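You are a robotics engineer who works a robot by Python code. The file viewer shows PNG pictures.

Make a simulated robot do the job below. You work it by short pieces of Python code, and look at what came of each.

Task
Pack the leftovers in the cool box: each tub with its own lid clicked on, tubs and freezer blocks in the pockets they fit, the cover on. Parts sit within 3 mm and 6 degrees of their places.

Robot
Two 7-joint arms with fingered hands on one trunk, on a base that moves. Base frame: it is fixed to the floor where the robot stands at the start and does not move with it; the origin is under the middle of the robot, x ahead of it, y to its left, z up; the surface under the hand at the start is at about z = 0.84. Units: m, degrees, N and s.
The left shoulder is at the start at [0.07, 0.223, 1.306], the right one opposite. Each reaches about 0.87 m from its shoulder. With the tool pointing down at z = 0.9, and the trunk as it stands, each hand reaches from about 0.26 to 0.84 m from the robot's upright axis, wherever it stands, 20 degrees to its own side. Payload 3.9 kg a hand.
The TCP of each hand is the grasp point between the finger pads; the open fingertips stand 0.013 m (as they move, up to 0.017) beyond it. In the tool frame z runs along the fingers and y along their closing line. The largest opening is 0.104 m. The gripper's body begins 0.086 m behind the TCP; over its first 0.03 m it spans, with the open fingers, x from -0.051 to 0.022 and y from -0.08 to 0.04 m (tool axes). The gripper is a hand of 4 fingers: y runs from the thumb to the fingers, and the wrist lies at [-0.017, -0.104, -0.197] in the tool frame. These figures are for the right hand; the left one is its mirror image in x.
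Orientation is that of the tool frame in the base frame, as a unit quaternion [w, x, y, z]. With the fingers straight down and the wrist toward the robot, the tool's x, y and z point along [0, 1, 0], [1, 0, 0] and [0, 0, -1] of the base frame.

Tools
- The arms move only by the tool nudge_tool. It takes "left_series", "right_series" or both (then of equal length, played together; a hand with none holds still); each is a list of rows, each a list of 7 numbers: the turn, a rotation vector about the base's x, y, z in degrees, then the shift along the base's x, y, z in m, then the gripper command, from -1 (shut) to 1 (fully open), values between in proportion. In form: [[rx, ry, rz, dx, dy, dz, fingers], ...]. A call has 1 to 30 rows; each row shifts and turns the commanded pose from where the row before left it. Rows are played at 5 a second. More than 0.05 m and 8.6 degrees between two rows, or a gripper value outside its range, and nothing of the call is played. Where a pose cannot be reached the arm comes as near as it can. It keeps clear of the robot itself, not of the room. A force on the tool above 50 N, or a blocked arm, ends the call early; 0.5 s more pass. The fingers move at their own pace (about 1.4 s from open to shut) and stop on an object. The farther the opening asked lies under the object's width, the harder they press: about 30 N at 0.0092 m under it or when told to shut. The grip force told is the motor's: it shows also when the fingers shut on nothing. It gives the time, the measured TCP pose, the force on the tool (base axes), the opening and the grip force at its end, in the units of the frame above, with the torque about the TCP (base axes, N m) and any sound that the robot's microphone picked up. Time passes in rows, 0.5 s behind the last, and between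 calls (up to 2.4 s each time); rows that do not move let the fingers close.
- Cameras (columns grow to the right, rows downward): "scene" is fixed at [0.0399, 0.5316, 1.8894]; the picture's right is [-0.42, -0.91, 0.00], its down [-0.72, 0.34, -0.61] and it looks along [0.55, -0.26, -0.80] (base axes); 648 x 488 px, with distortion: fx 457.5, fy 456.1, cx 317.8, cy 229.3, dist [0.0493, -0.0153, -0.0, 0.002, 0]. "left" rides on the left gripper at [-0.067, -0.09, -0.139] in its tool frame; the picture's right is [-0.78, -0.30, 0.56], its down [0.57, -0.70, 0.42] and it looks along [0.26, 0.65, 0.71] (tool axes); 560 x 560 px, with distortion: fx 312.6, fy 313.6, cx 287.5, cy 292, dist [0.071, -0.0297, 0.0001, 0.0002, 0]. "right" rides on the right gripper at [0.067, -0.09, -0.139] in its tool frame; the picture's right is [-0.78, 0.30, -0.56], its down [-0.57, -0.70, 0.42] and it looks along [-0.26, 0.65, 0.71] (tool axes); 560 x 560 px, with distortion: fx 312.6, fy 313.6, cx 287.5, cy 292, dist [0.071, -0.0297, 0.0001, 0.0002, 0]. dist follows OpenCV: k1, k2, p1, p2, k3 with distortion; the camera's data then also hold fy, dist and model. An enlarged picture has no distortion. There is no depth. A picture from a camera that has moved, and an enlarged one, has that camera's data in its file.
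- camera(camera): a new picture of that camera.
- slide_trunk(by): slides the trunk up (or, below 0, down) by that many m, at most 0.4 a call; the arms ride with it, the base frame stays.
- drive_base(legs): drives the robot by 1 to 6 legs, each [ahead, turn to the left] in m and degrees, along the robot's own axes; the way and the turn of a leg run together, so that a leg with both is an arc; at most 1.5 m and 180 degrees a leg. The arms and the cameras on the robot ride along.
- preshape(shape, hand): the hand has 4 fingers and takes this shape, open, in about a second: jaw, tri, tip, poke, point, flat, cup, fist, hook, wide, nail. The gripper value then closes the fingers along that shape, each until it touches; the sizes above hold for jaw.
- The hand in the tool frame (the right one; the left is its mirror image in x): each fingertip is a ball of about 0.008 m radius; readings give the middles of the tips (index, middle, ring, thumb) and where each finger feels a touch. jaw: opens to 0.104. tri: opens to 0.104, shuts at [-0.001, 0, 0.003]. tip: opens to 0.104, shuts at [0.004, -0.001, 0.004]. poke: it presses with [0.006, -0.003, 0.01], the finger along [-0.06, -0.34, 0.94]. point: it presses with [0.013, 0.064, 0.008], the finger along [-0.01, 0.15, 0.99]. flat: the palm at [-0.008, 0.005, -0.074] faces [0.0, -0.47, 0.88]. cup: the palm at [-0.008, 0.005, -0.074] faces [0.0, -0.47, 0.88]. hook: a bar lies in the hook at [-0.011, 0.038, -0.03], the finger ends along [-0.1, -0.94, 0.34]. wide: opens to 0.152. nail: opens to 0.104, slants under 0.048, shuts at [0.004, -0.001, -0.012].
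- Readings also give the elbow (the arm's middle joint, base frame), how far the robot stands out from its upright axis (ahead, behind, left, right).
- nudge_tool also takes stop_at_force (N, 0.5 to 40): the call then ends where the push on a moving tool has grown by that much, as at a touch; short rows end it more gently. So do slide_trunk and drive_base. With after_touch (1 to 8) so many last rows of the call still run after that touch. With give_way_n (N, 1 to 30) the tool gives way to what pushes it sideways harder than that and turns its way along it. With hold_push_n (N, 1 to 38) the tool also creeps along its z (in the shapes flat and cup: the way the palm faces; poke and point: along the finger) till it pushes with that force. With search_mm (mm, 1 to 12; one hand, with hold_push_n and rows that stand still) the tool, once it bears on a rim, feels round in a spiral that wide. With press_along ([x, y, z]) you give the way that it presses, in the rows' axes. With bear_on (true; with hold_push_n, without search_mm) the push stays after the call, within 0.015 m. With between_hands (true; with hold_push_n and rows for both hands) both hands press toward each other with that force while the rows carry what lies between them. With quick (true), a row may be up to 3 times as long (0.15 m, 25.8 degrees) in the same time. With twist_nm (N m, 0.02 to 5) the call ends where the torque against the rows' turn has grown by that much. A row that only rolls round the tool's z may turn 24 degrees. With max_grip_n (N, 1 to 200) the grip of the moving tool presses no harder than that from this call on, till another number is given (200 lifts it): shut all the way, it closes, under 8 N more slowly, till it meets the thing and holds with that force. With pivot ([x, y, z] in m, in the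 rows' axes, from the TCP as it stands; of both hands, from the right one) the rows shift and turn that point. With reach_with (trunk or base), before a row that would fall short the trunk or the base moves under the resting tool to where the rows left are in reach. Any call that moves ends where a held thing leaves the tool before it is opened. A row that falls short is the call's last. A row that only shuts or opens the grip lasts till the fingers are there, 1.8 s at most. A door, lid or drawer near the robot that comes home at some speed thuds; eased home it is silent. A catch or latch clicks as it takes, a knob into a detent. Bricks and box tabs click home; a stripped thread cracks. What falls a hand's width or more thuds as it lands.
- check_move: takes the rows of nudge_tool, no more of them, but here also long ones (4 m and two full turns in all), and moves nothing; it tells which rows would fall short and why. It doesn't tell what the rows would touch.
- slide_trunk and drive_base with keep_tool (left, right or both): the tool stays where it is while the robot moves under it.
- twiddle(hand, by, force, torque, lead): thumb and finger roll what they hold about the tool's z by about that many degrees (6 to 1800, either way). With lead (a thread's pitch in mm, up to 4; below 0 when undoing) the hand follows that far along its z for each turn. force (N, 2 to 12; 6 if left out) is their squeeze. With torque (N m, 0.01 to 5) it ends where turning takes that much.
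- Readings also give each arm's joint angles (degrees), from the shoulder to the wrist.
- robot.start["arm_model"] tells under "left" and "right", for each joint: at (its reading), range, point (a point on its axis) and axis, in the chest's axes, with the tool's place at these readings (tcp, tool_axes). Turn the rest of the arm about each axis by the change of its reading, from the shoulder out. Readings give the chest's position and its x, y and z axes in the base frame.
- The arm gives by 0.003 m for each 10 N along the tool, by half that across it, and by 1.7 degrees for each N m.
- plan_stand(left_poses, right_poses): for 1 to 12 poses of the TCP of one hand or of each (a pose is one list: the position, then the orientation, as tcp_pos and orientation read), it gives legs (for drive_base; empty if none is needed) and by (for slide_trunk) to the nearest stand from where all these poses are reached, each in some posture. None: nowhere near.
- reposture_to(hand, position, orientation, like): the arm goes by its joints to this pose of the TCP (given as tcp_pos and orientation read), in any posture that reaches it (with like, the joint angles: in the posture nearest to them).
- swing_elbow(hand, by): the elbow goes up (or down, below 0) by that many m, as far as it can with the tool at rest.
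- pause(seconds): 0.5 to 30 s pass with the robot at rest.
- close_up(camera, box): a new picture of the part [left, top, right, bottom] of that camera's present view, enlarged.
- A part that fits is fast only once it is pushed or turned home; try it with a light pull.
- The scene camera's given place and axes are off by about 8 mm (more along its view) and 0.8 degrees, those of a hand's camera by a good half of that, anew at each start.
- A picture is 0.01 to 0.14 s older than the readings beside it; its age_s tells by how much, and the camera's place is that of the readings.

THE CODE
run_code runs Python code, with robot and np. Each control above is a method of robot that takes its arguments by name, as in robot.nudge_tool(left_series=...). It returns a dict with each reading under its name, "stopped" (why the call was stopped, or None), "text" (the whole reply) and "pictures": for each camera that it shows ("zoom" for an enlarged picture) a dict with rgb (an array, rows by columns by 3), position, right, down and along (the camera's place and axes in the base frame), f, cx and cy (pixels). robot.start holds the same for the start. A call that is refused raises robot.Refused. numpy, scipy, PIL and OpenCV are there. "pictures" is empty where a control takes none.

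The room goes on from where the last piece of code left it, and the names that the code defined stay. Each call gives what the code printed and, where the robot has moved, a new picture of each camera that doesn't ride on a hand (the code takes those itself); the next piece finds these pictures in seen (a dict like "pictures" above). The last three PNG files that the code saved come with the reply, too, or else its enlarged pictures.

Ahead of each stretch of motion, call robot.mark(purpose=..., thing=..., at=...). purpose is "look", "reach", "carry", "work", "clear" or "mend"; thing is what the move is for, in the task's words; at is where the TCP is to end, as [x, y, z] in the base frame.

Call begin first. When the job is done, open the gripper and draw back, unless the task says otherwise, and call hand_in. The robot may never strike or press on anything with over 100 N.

Request:
begin()

```text
The code runs in /workdir/runs/start0.
time: 0.0
left_tcp_pos: [0.3817, 0.412, 1.113]
left_orientation: [-0.001, 0.707, 0.707, 0.0]
left_force: [-0.3, 0.8, 0.7]
left_wrist_torque: [-0.01, 0.01, -0.01]
left_opening: 0.1036
left_finger_force: 0.0
left_shape: jaw
left_fingertips: [[-0.012, 0.0591, 0.0031], [0.0103, 0.0593, 0.0039], [0.035, 0.0601, -0.0001], [0.0, -0.0599, 0.001]]
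left_joint angles: [0.3, 15.2, 33.4, 143.8, 33.3, -113.4, -6.4]
left_elbow: [0.097, 0.317, 1.0308]
right_tcp_pos: [0.533, -0.4152, 1.1032]
right_orientation: [0.0, 0.707, 0.707, -0.001]
right_force: [0.2, 0.2, 0.6]
right_wrist_torque: [-0.03, -0.02, 0.0]
right_opening: 0.1032
right_finger_force: 0.0
right_shape: jaw
right_fingertips: [[0.0122, 0.0589, 0.0031], [-0.0109, 0.0602, 0.0037], [-0.0343, 0.0594, -0.0004], [0.0, -0.0596, 0.0012]]
right_joint angles: [9.8, 38.3, 14.8, 118.1, 39.0, -93.5, 9.0]
right_elbow: [0.1504, -0.4056, 1.093]
trunk travel left (down, up): [-0.758, 0.182]
robot x, y, heading: [0.0012, 0.0011, -0.1]
stands out: [0.61, 0.235, 0.465, 0.477]
chest position: [-0.0002, -0.0006, 1.3054]
chest axes: [[1.0, 0.0, -0.0001], [0.0, 1.0, 0.0], [0.0001, 0.0, 1.0]]
at 0 s; pictures: scene
```

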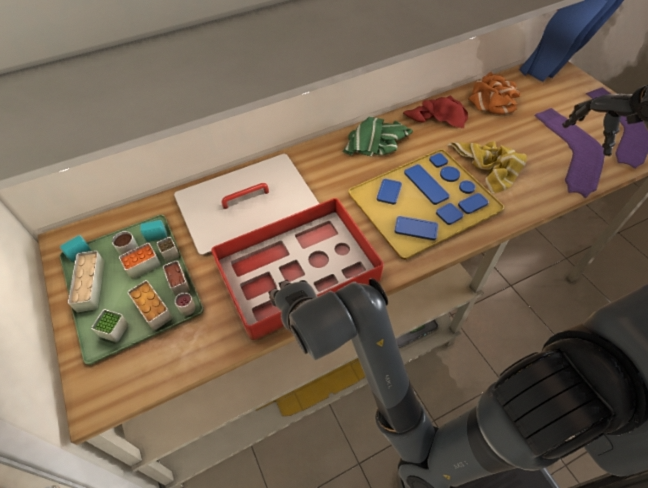

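```python
from PIL import Image
import cv2
print(robot.start.keys())
print(robot.start['arm_model'])
for k,v in robot.start['pictures'].items(): print(k,{a:b for a,b in v.items() if a!='rgb'})
def save(p,name,scale=1):
    im=Image.fromarray(p['rgb'] if isinstance(p,dict) else p)
    if scale!=1: im=im.resize((int(im.width*scale),int(im.height*scale)),Image.LANCZOS)
    im.save(name)
Z={}
for n,b in dict(tubs=[50,205,220,375],box=[200,175,400,345],lids=[340,135,520,275]).items():
    r=robot.close_up(camera='scene',box=b)
    Z[n]=r['pictures']['zoom']
    print({a:b for a,b in Z[n].items() if a!='rgb'},Z[n]['rgb'].shape)
    save(Z[n],n+'.png')
```

```text
dict_keys(['stopped', 'text', 'time', 'left_tcp_pos', 'left_orientation', 'left_force', 'left_wrist_torque', 'left_opening', 'left_finger_force', 'left_shape', 'left_fingertips', 'left_joint angles', 'left_elbow', 'right_tcp_pos', 'right_orientation', 'right_force', 'right_wrist_torque', 'right_opening', 'right_finger_force', 'right_shape', 'right_fingertips', 'right_joint angles', 'right_elbow', 'trunk travel left (down, up)', 'robot x, y, heading', 'stands out', 'chest position', 'chest axes', 'pictures', 'arm_model'])
{'left': {'at': [0.31, 15.21, 33.43, 143.77, 33.34, -113.44, -6.36], 'range': [[-66.0, 170.0], [-23.0, 147.0], [-147.0, 147.0], [2.0, 144.0], [-164.0, 164.0], [-115.0, 115.0], [-172.0, 172.0]], 'point': [[0.0698, 0.1536, 0.0001], [0.0699, 0.2231, 0.0001], [0.0704, 0.2458, -0.0836], [0.0964, 0.3147, -0.2745], [0.1699, 0.3432, -0.1934], [0.2777, 0.4279, 0.0033], [0.3108, 0.4279, -0.0407]], 'axis': [[0.0, -0.9553, -0.2955], [1.0, -0.0016, 0.0053], [-0.0055, -0.2623, 0.965], [0.5507, -0.8062, -0.216], [-0.4888, -0.1017, -0.8664], [0.0883, -0.9938, 0.0669], [-0.6018, 0.0003, 0.7986]], 'slides': [False, False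, False, False, False, False, False], 'tcp': [0.3822, 0.4111, -0.1933], 'tool_axes': [[0.0002, 1.0, -0.0002], [1.0, -0.0002, 0.0], [0.0, -0.0002, -1.0]]}, 'right': {'at': [9.84, 38.29, 14.78, 118.14, 39.02, -93.45, 9.02], 'range': [[-66.0, 170.0], [-23.0, 147.0], [-147.0, 147.0], [2.0, 144.0], [-164.0, 164.0], [-115.0, 115.0], [-172.0, 172.0]], 'point': [[0.0698, -0.1535, 0.0001], [0.0733, -0.2229, 0.0004], [0.0872, -0.2763, -0.0666], [0.1474, -0.4055, -0.2134], [0.2466, -0.4067, -0.1593], [0.4284, -0.4313, -0.0048], [0.4615, -0.4313, -0.0487]], 'axis': [[0.0, -0.9553, 0.2955], [-0.9853, -0.0505, -0.1633], [0.1595, -0.6156, -0.7717], [-0.3109, -0.7733, 0.5526], [0.751, 0.1564, 0.6415], [0.1252, -0.9876, 0.0943], [0.6019, 0.0, -0.7986]], 'slides': [False, False, False, False, False, False, False], 'tcp': [0.5329, -0.4145, -0.2014], 'tool_axes': [[0.0, 1.0, 0.0], [1.0, 0.0, 0.0001], [0.0001, 0.0, -1.0]]}}
scene {'position': array([0.0399, 0.5316, 1.8894]), 'right': array([-0.4227, -0.9063,  0.    ]), 'down': array([-0.7209,  0.3363, -0.6061]), 'along': array([ 0.5492, -0.2562, -0.7954]), 'f': 457.5, 'cx': 317.8, 'cy': 229.3, 'fy': 456.1, 'dist': array([ 0.0493, -0.0153, -0.    ,  0.002 ,  0.    ]), 'model': 'radial', 'age_s': 0.039}
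right {'position': array([ 0.4434, -0.347 ,  1.243 ]), 'right': array([ 0.2959, -0.7759,  0.5571]), 'down': array([-0.7024, -0.5721, -0.4236]), 'along': array([ 0.6473, -0.266 , -0.7143]), 'f': 312.6, 'cx': 287.5, 'cy': 292.0, 'fy': 313.6, 'dist': array([ 0.071 , -0.0297,  0.0001,  0.0002,  0.    ]), 'model': 'radial', 'age_s': 0.028}
left {'position': array([0.2932, 0.3449, 1.2512]), 'right': array([-0.2961, -0.7766, -0.5562]), 'down': array([-0.7015,  0.5719, -0.4251]), 'along': array([ 0.6482,  0.2643, -0.7141]), 'f': 312.6, 'cx': 287.5, 'cy': 292.0, 'fy': 313.6, 'dist': array([ 0.071 , -0.0297,  0.0001,  0.0002,  0.    ]), 'model': 'radial', 'age_s': 0.054}
{'position': array([0.0399, 0.5316, 1.8894]), 'right': array([-0.4227, -0.9063,  0.    ]), 'down': array([-0.7209,  0.3363, -0.6061]), 'along': array([ 0.5492, -0.2562, -0.7954]), 'f': 1315.6, 'cx': 844.5, 'cy': 69.8, 'age_s': 0.039} (488, 648, 3)
{'position': array([0.0399, 0.5316, 1.8894]), 'right': array([-0.4227, -0.9063,  0.    ]), 'down': array([-0.7209,  0.3363, -0.6061]), 'along': array([ 0.5492, -0.2562, -0.7954]), 'f': 1311.0, 'cx': 374.9, 'cy': 155.9, 'age_s': 0.039} (488, 648, 3)
{'position': array([0.0399, 0.5316, 1.8894]), 'right': array([-0.4227, -0.9063,  0.    ]), 'down': array([-0.7209,  0.3363, -0.6061]), 'along': array([ 0.5492, -0.2562, -0.7954]), 'f': 1591.2, 'cx': -62.1, 'cy': 328.1, 'age_s': 0.039} (488, 648, 3)
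at 0 s; pictures: tubs.png, box.png, lids.png
```

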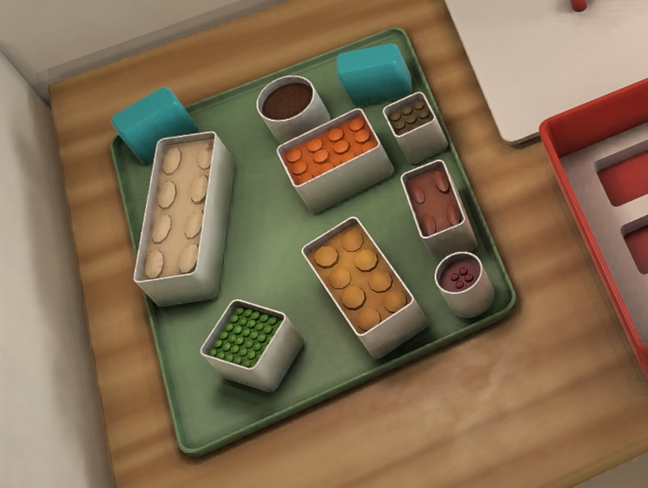

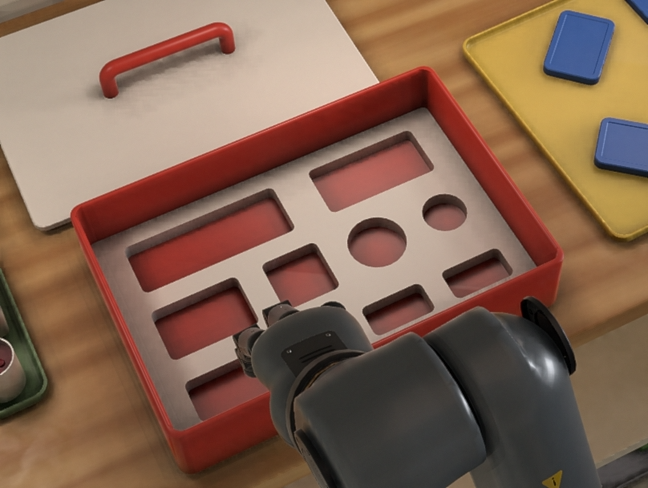

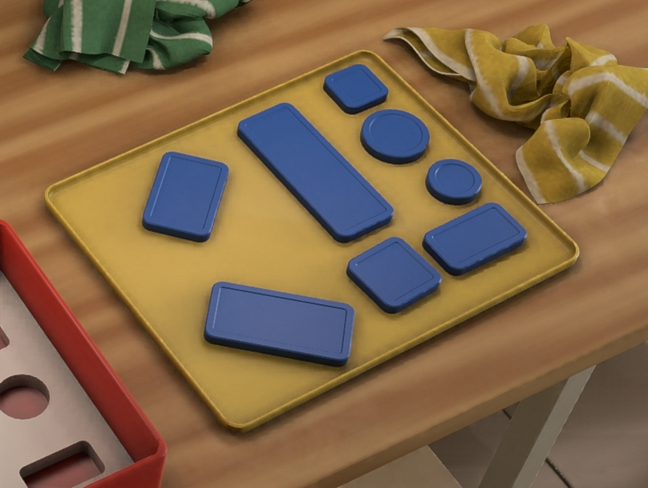

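```python
P0={}
for c in ['left','right','scene']:
    r=robot.camera(camera=c); P0[c]=r['pictures'][c]; save(P0[c],c+'.png',2 if c!='scene' else 2)
```

```text
at 0 s; pictures: left.png, right.png, scene.png
```

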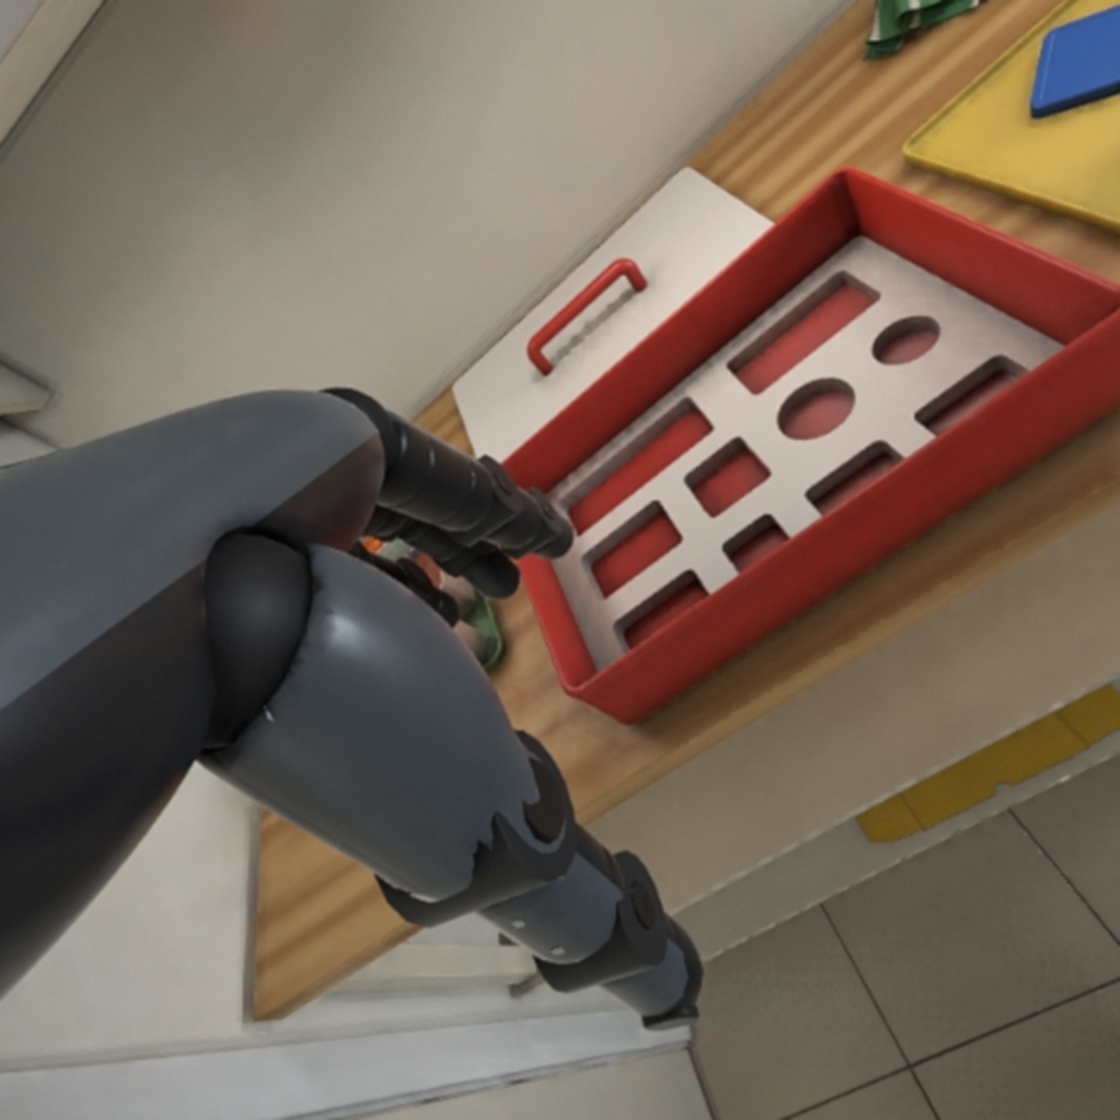

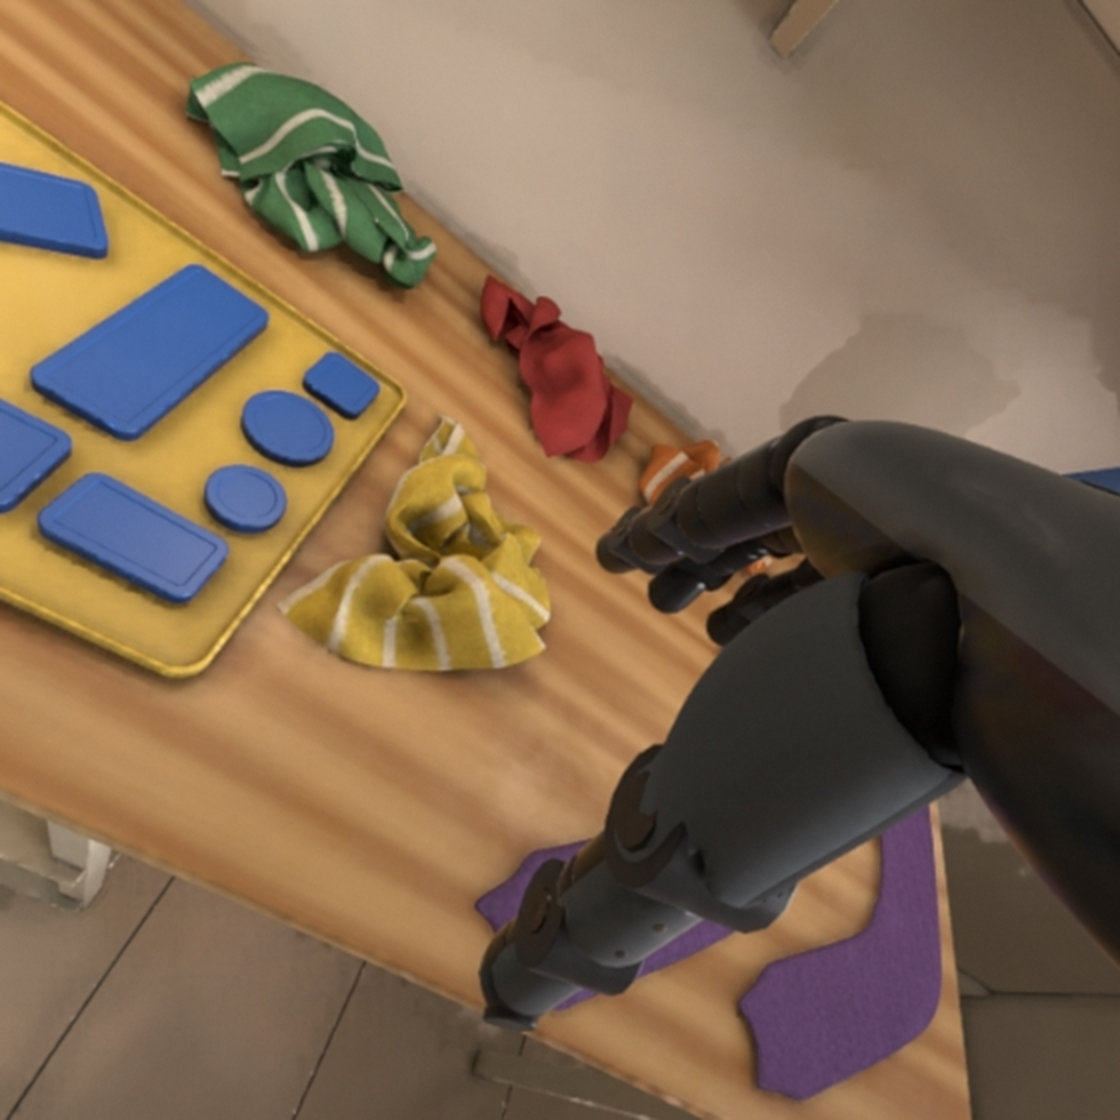

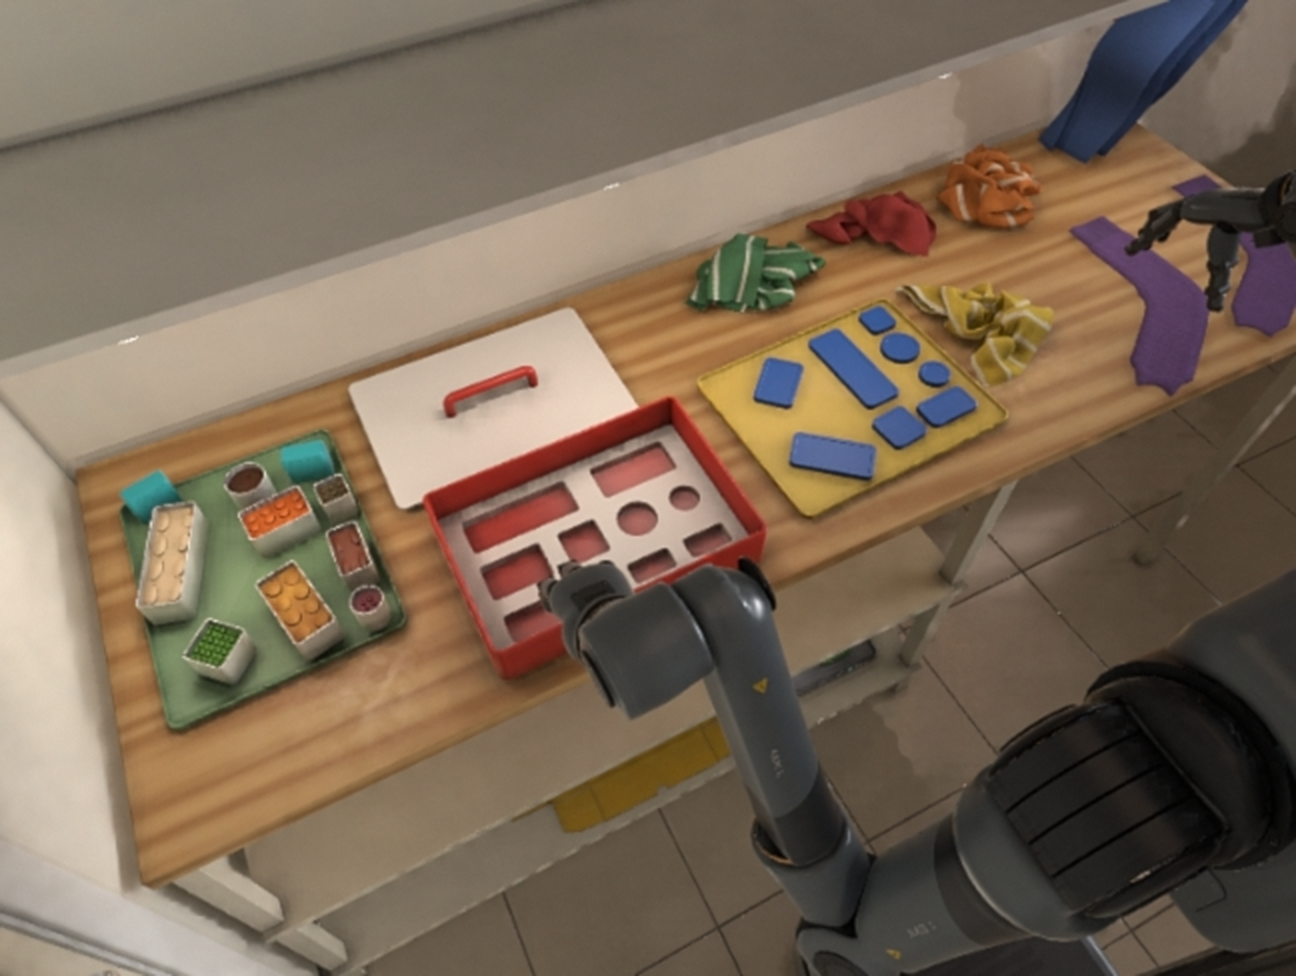

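```python
from scipy.spatial.transform import Rotation as Rot
from scipy.optimize import least_squares
from PIL import ImageDraw
np.set_printoptions(precision=4,suppress=True,linewidth=160)
def camR(p):
    R=np.array([p['right'],p['down'],p['along']],float)
    u,s,vt=np.linalg.svd(R); return u@vt
def Kd(p):
    K=np.array([[p['f'],0,p['cx']],[0,p.get('fy',p['f']),p['cy']],[0,0,1.]])
    return K,np.array(p.get('dist',np.zeros(5)),float)
def proj(p,X):
    X=np.atleast_2d(np.array(X,float)); c=(X-p['position'])@camR(p).T
    x=c[:,0]/c[:,2];y=c[:,1]/c[:,2]
    K,d=Kd(p); r2=x*x+y*y; k=1+d[0]*r2+d[1]*r2*r2+d[4]*r2**3
    xd=x*k+2*d[2]*x*y+d[3]*(r2+2*x*x); yd=y*k+d[2]*(r2+2*y*y)+2*d[3]*x*y
    return np.stack([K[0,0]*xd+K[0,2],K[1,1]*yd+K[1,2]],1)
def rays(p,uv):
    K,d=Kd(p); uv=np.atleast_2d(np.array(uv,float))
    n=cv2.undistortPoints(uv.reshape(-1,1,2),K,d).reshape(-1,2)
    v=np.c_[n,np.ones(len(n))]@camR(p); return v/np.linalg.norm(v,axis=1)[:,None]
def unp(p,uv,z):
    v=rays(p,uv); t=(z-p['position'][2])/v[:,2]; return p['position']+v*t[:,None]
def tri(ps,uvs):
    A=np.zeros((3,3));b=np.zeros(3)
    for p,uv in zip(ps,uvs):
        v=rays(p,uv)[0];M=np.eye(3)-np.outer(v,v);A+=M;b+=M@p['position']
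    X=np.linalg.solve(A,b)
    return X,[float(np.linalg.norm(np.cross(X-p['position'],rays(p,uv)[0]))) for p,uv in zip(ps,uvs)]
def topview(p,x0,x1,y0,y1,z,res=0.0005,grid=0.05):
    # up = +x, left = +y
    xs=np.arange(x1,x0,-res);ys=np.arange(y1,y0,-res)
    XX,YY=np.meshgrid(xs,ys,indexing='ij')
    uv=proj(p,np.c_[XX.ravel(),YY.ravel(),np.full(XX.size,z)]).reshape(*XX.shape,2).astype(np.float32)
    im=cv2.remap(p['rgb'],uv[...,0],uv[...,1],cv2.INTER_CUBIC)
    if grid:
        I=Image.fromarray(im);d=ImageDraw.Draw(I,'RGBA')
        for x in np.arange(np.ceil(x0/grid)*grid,x1,grid):
            r=(x1-x)/res;d.line([(0,r),(I.width,r)],fill=(255,255,255,70));d.text((2,r),'%.2f'%x,fill=(255,255,0,255))
        for y in np.arange(np.ceil(y0/grid)*grid,y1,grid):
            c=(y1-y)/res;d.line([(c,0),(c,I.height)],fill=(255,255,255,70));d.text((c+2,2),'%.2f'%y,fill=(255,255,0,255))
        im=np.array(I)
    return im
save(topview(P0['scene'],0.3,1.1,-0.5,1.2,0.84,0.001,0.1),'top.png')
S=P0['scene'];L=P0['left'];Rr=P0['right']
for n,a,b in [('box far right top',(672,399),(846,169)),('box near left top',(500,655),(574,692)),('cover far right',(572,308),(688,167)),('cover far left',(349,383),(452,384)),('ytray far left',(697,381),(902,150)),('table corner',(143,884),(255,1020)),('circle',(637,519),(816,408)),('circle2',(684,498),(906,340))]:
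    print(n,tri([S,L],[(np.array(a)-.5)/2,(np.array(b)-.5)/2]))
for n,a,b in [('lid round',(900,346),(288,426)),('lid round s',(935,372),(246,497)),('lid sq',(878,319),(342,382)),('tray c',(1008,415),(188,678))]:
    print(n,tri([S,Rr],[(np.array(a)-.5)/2,(np.array(b)-.5)/2]))
```

```text
box far right top (array([0.7986, 0.1219, 0.9015]), [0.0006828568684670088, 0.0006828568684671059])
box near left top (array([0.4987, 0.4827, 0.953 ]), [0.0040882596227642285, 0.004088259622764201])
cover far right (array([1.086 , 0.1606, 0.8475]), [0.0011584919217729043, 0.0011584919217730442])
cover far left (array([1.0524, 0.5338, 0.8687]), [0.003755576373902369, 0.003755576373902232])
ytray far left (array([0.8745, 0.038 , 0.8249]), [0.0006451999143686411, 0.0006451999143685672])
table corner (array([0.4639, 0.8919, 0.8674]), [0.0011857430846484395, 0.0011857430846482359])
circle (array([0.6672, 0.2428, 0.8411]), [0.006046714953661824, 0.006046714953661733])
circle2 (array([0.6903, 0.1566, 0.814 ]), [0.003693778344482382, 0.003693778344482405])
lid round (array([ 0.7544, -0.2481,  0.8728]), [0.011918703936408185, 0.011918703936408178])
lid round s (array([ 0.6856, -0.2623,  0.8769]), [0.011402480567205131, 0.011402480567204899])
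lid sq (array([ 0.8197, -0.2512,  0.8716]), [0.011315848527806777, 0.011315848527806802])
tray c (array([ 0.5726, -0.3053,  0.8817]), [0.010241189095628428, 0.010241189095628543])
at 0 s; pictures: top.png
```

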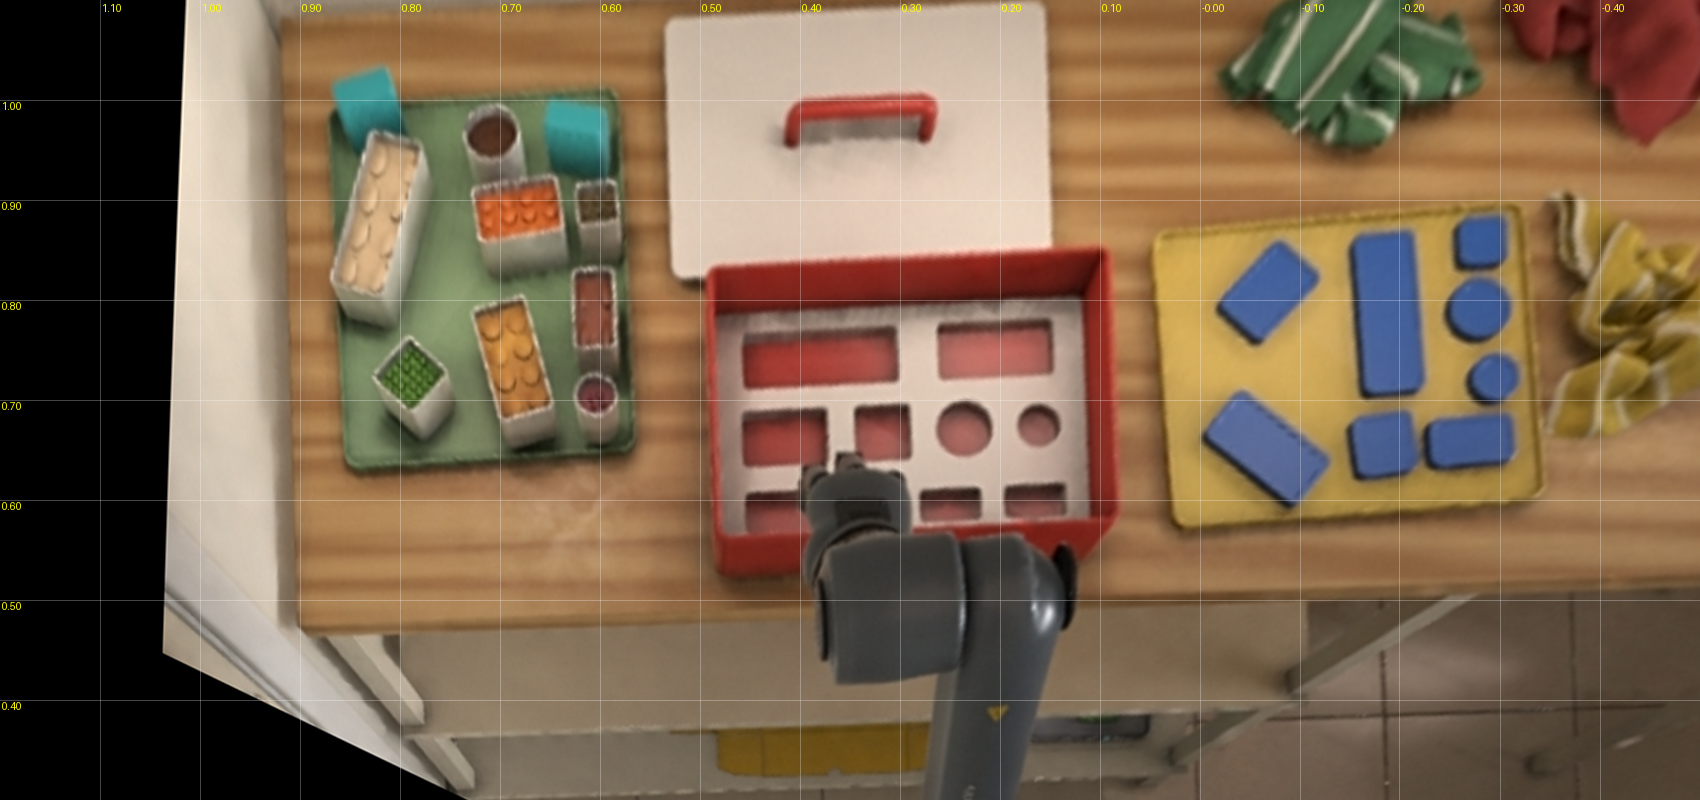

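```python
def zoom(cam,box,name=None,scale=1):
    r=robot.close_up(camera=cam,box=[int(v) for v in box]); p=r['pictures']['zoom']
    if name: save(p,name,scale)
    return p
a=zoom('scene',[110,265,218,346],'a.png',2)
b=zoom('scene',[385,180,493,261],'b.png',2)
c=zoom('right',[0,160,200,360],'c.png',2)
print(a['f'],a['rgb'].shape,c['f'],c['rgb'].shape)
# shelf
for uv in [(0,75),(295,0)]:
    v=rays(S,uv)[0]; t=(1.11-S['position'][0])/v[0]; print('shelf back',S['position']+t*v)
for uv in [(0,184),(570,1)]:
    for z in (1.3,1.35,1.4,1.45): print('shelf front',unp(S,uv,z))
print(unp(S,[(39,236),(570,63),(71,442),(640,170)],0.84))
```

```text
2753.1 (488, 648, 3) 890.0 (560, 560, 3)
shelf back [1.11   0.7804 1.2984]
shelf back [1.11   0.0957 1.3201]
shelf front [[0.7673 0.7963 1.3   ]]
shelf front [[0.7056 0.7738 1.35  ]]
shelf front [[0.6439 0.7514 1.4   ]]
shelf front [[0.5822 0.7289 1.45  ]]
shelf front [[ 0.8363 -0.54    1.3   ]]
shelf front [[ 0.7688 -0.4491  1.35  ]]
shelf front [[ 0.7012 -0.3582  1.4   ]]
shelf front [[ 0.6336 -0.2673  1.45  ]]
[[ 1.075   0.9156  0.84  ]
 [ 1.0893 -1.0373  0.84  ]
 [ 0.4736  0.902   0.84  ]
 [ 0.5516 -0.8149  0.84  ]]
at 0 s; pictures: a.png, b.png, c.png
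```

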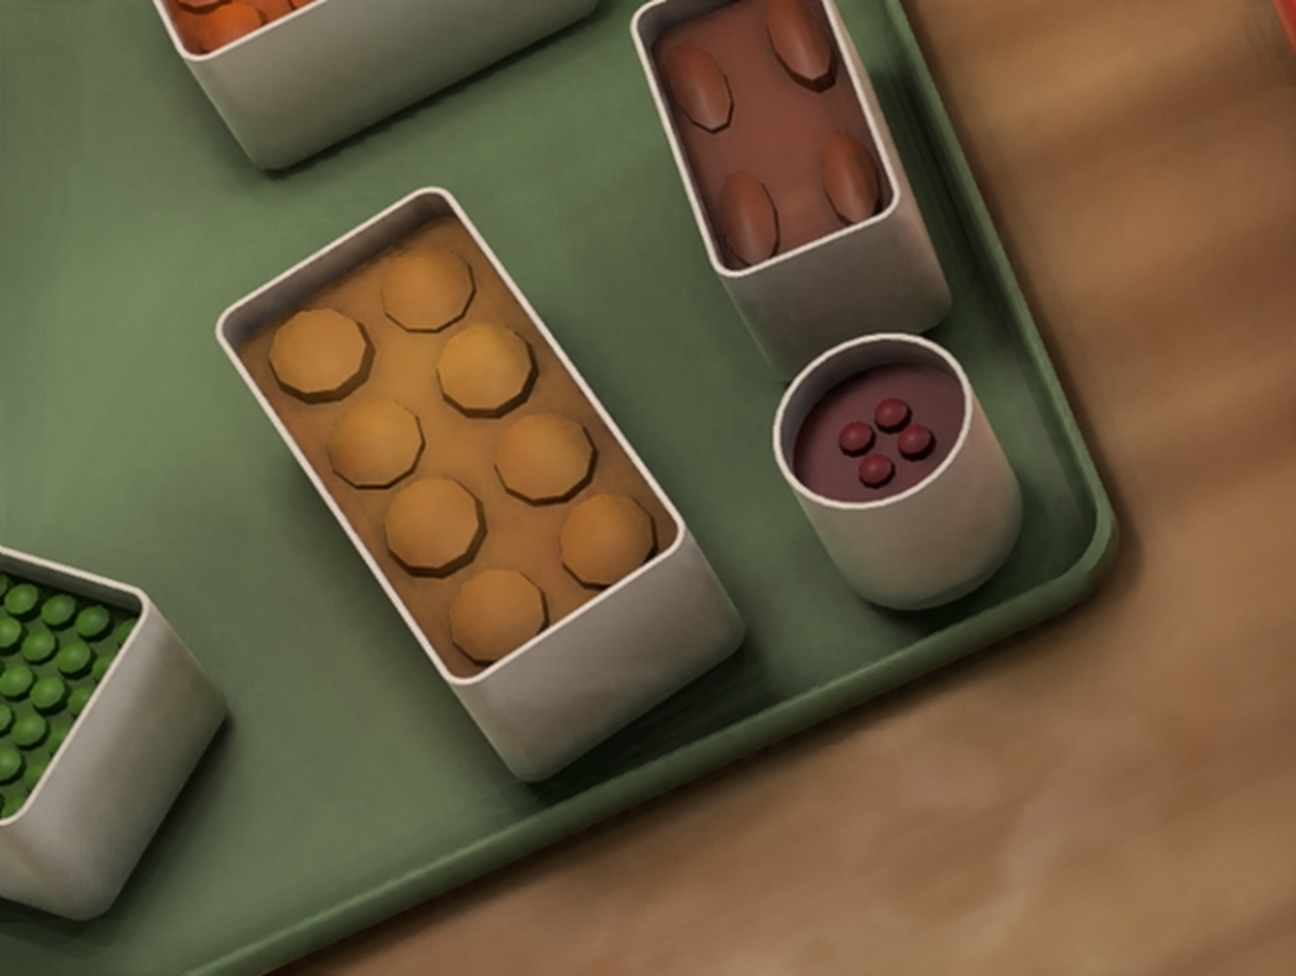

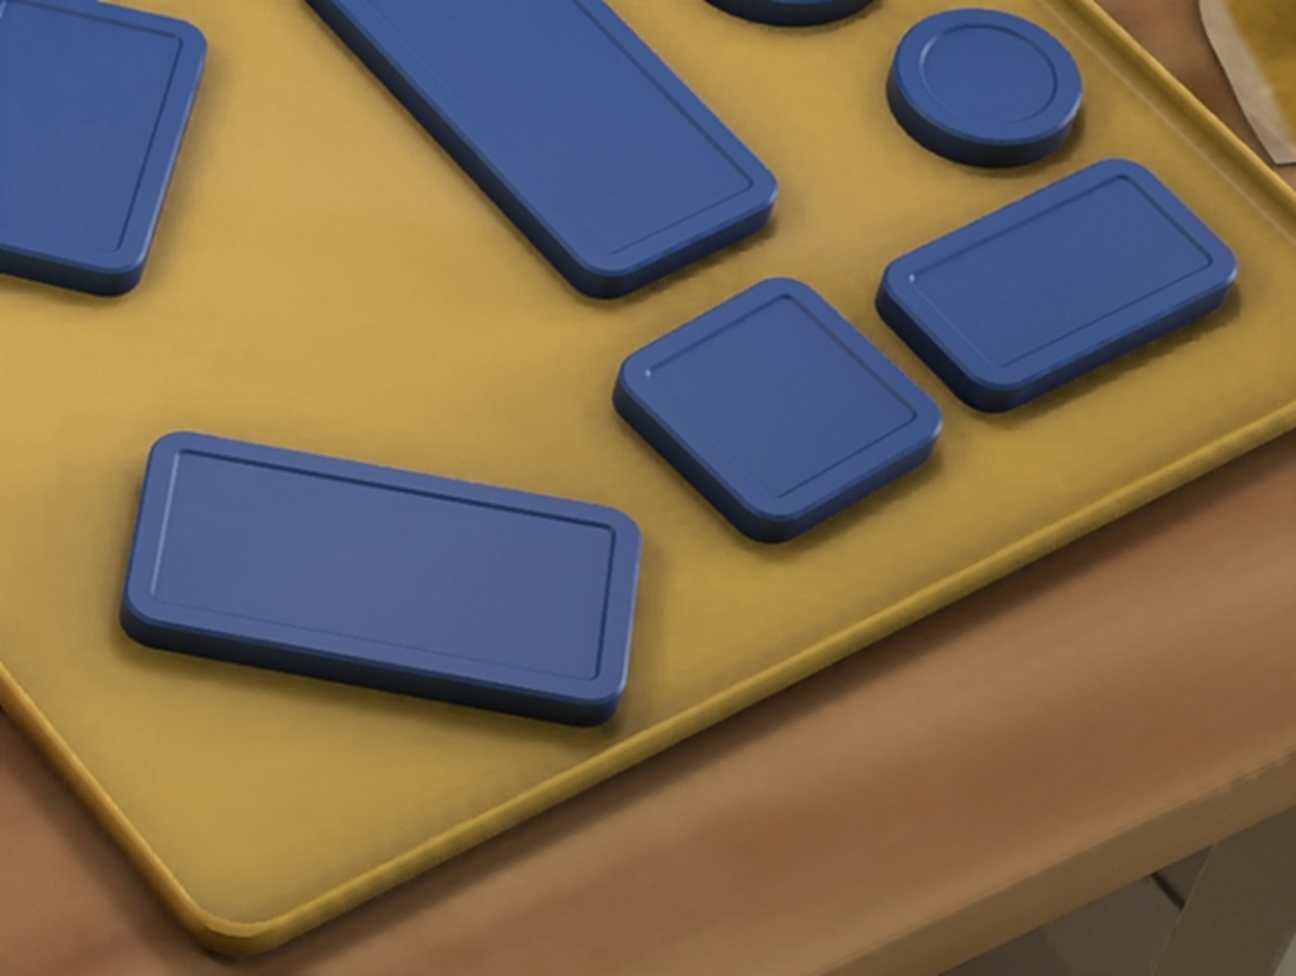

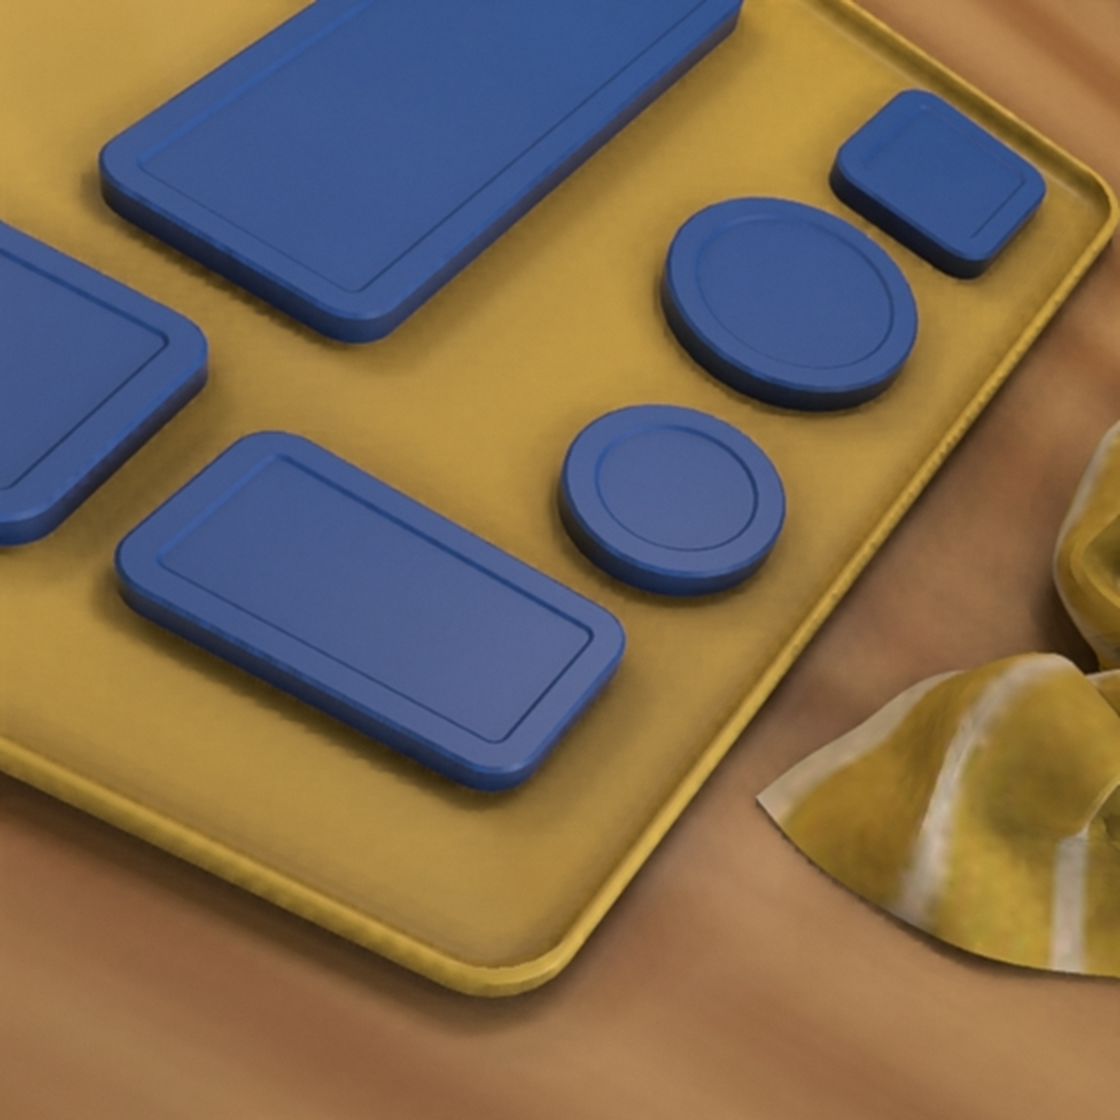

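```python
a=zoom('scene',[380,290,648,488],'a.png',2)
b=zoom('scene',[540,75,648,160],'b.png',2); Zhand=b
c=zoom('left',[0,0,280,280],'c.png',2)
print(proj(S,[[0,0,0],[0.25,0,0.0],[0.25,0.2,0],[0.25,-0.2,0],[0.25,0,0.25],[0.25,0.2,0.25],[0.25,-0.2,0.25],[0,0,1.3]]))
print(robot.start['text'])
```

```text
[[462.2832 515.8877]
 [421.8352 443.8741]
 [375.6779 468.648 ]
 [465.5066 420.7021]
 [435.0008 426.1657]
 [383.1987 453.5016]
 [483.7259 400.7757]
 [723.2879 396.9688]]
time: 0.0
left_tcp_pos: [0.3817, 0.412, 1.113]
left_orientation: [-0.001, 0.707, 0.707, 0.0]
left_force: [-0.3, 0.8, 0.7]
left_wrist_torque: [-0.01, 0.01, -0.01]
left_opening: 0.1036
left_finger_force: 0.0
left_shape: jaw
left_fingertips: [[-0.012, 0.0591, 0.0031], [0.0103, 0.0593, 0.0039], [0.035, 0.0601, -0.0001], [0.0, -0.0599, 0.001]]
left_joint angles: [0.3, 15.2, 33.4, 143.8, 33.3, -113.4, -6.4]
left_elbow: [0.097, 0.317, 1.0308]
right_tcp_pos: [0.533, -0.4152, 1.1032]
right_orientation: [0.0, 0.707, 0.707, -0.001]
right_force: [0.2, 0.2, 0.6]
right_wrist_torque: [-0.03, -0.02, 0.0]
right_opening: 0.1032
right_finger_force: 0.0
right_shape: jaw
right_fingertips: [[0.0122, 0.0589, 0.0031], [-0.0109, 0.0602, 0.0037], [-0.0343, 0.0594, -0.0004], [0.0, -0.0596, 0.0012]]
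right_joint angles: [9.8, 38.3, 14.8, 118.1, 39.0, -93.5, 9.0]
right_elbow: [0.1504, -0.4056, 1.093]
trunk travel left (down, up): [-0.758, 0.182]
robot x, y, heading: [0.0012, 0.0011, -0.1]
stands out: [0.61, 0.235, 0.465, 0.477]
chest position: [-0.0002, -0.0006, 1.3054]
chest axes: [[1.0, 0.0, -0.0001], [0.0, 1.0, 0.0], [0.0001, 0.0, 1.0]]
at 0 s; pictures: a.png, b.png, c.png
```

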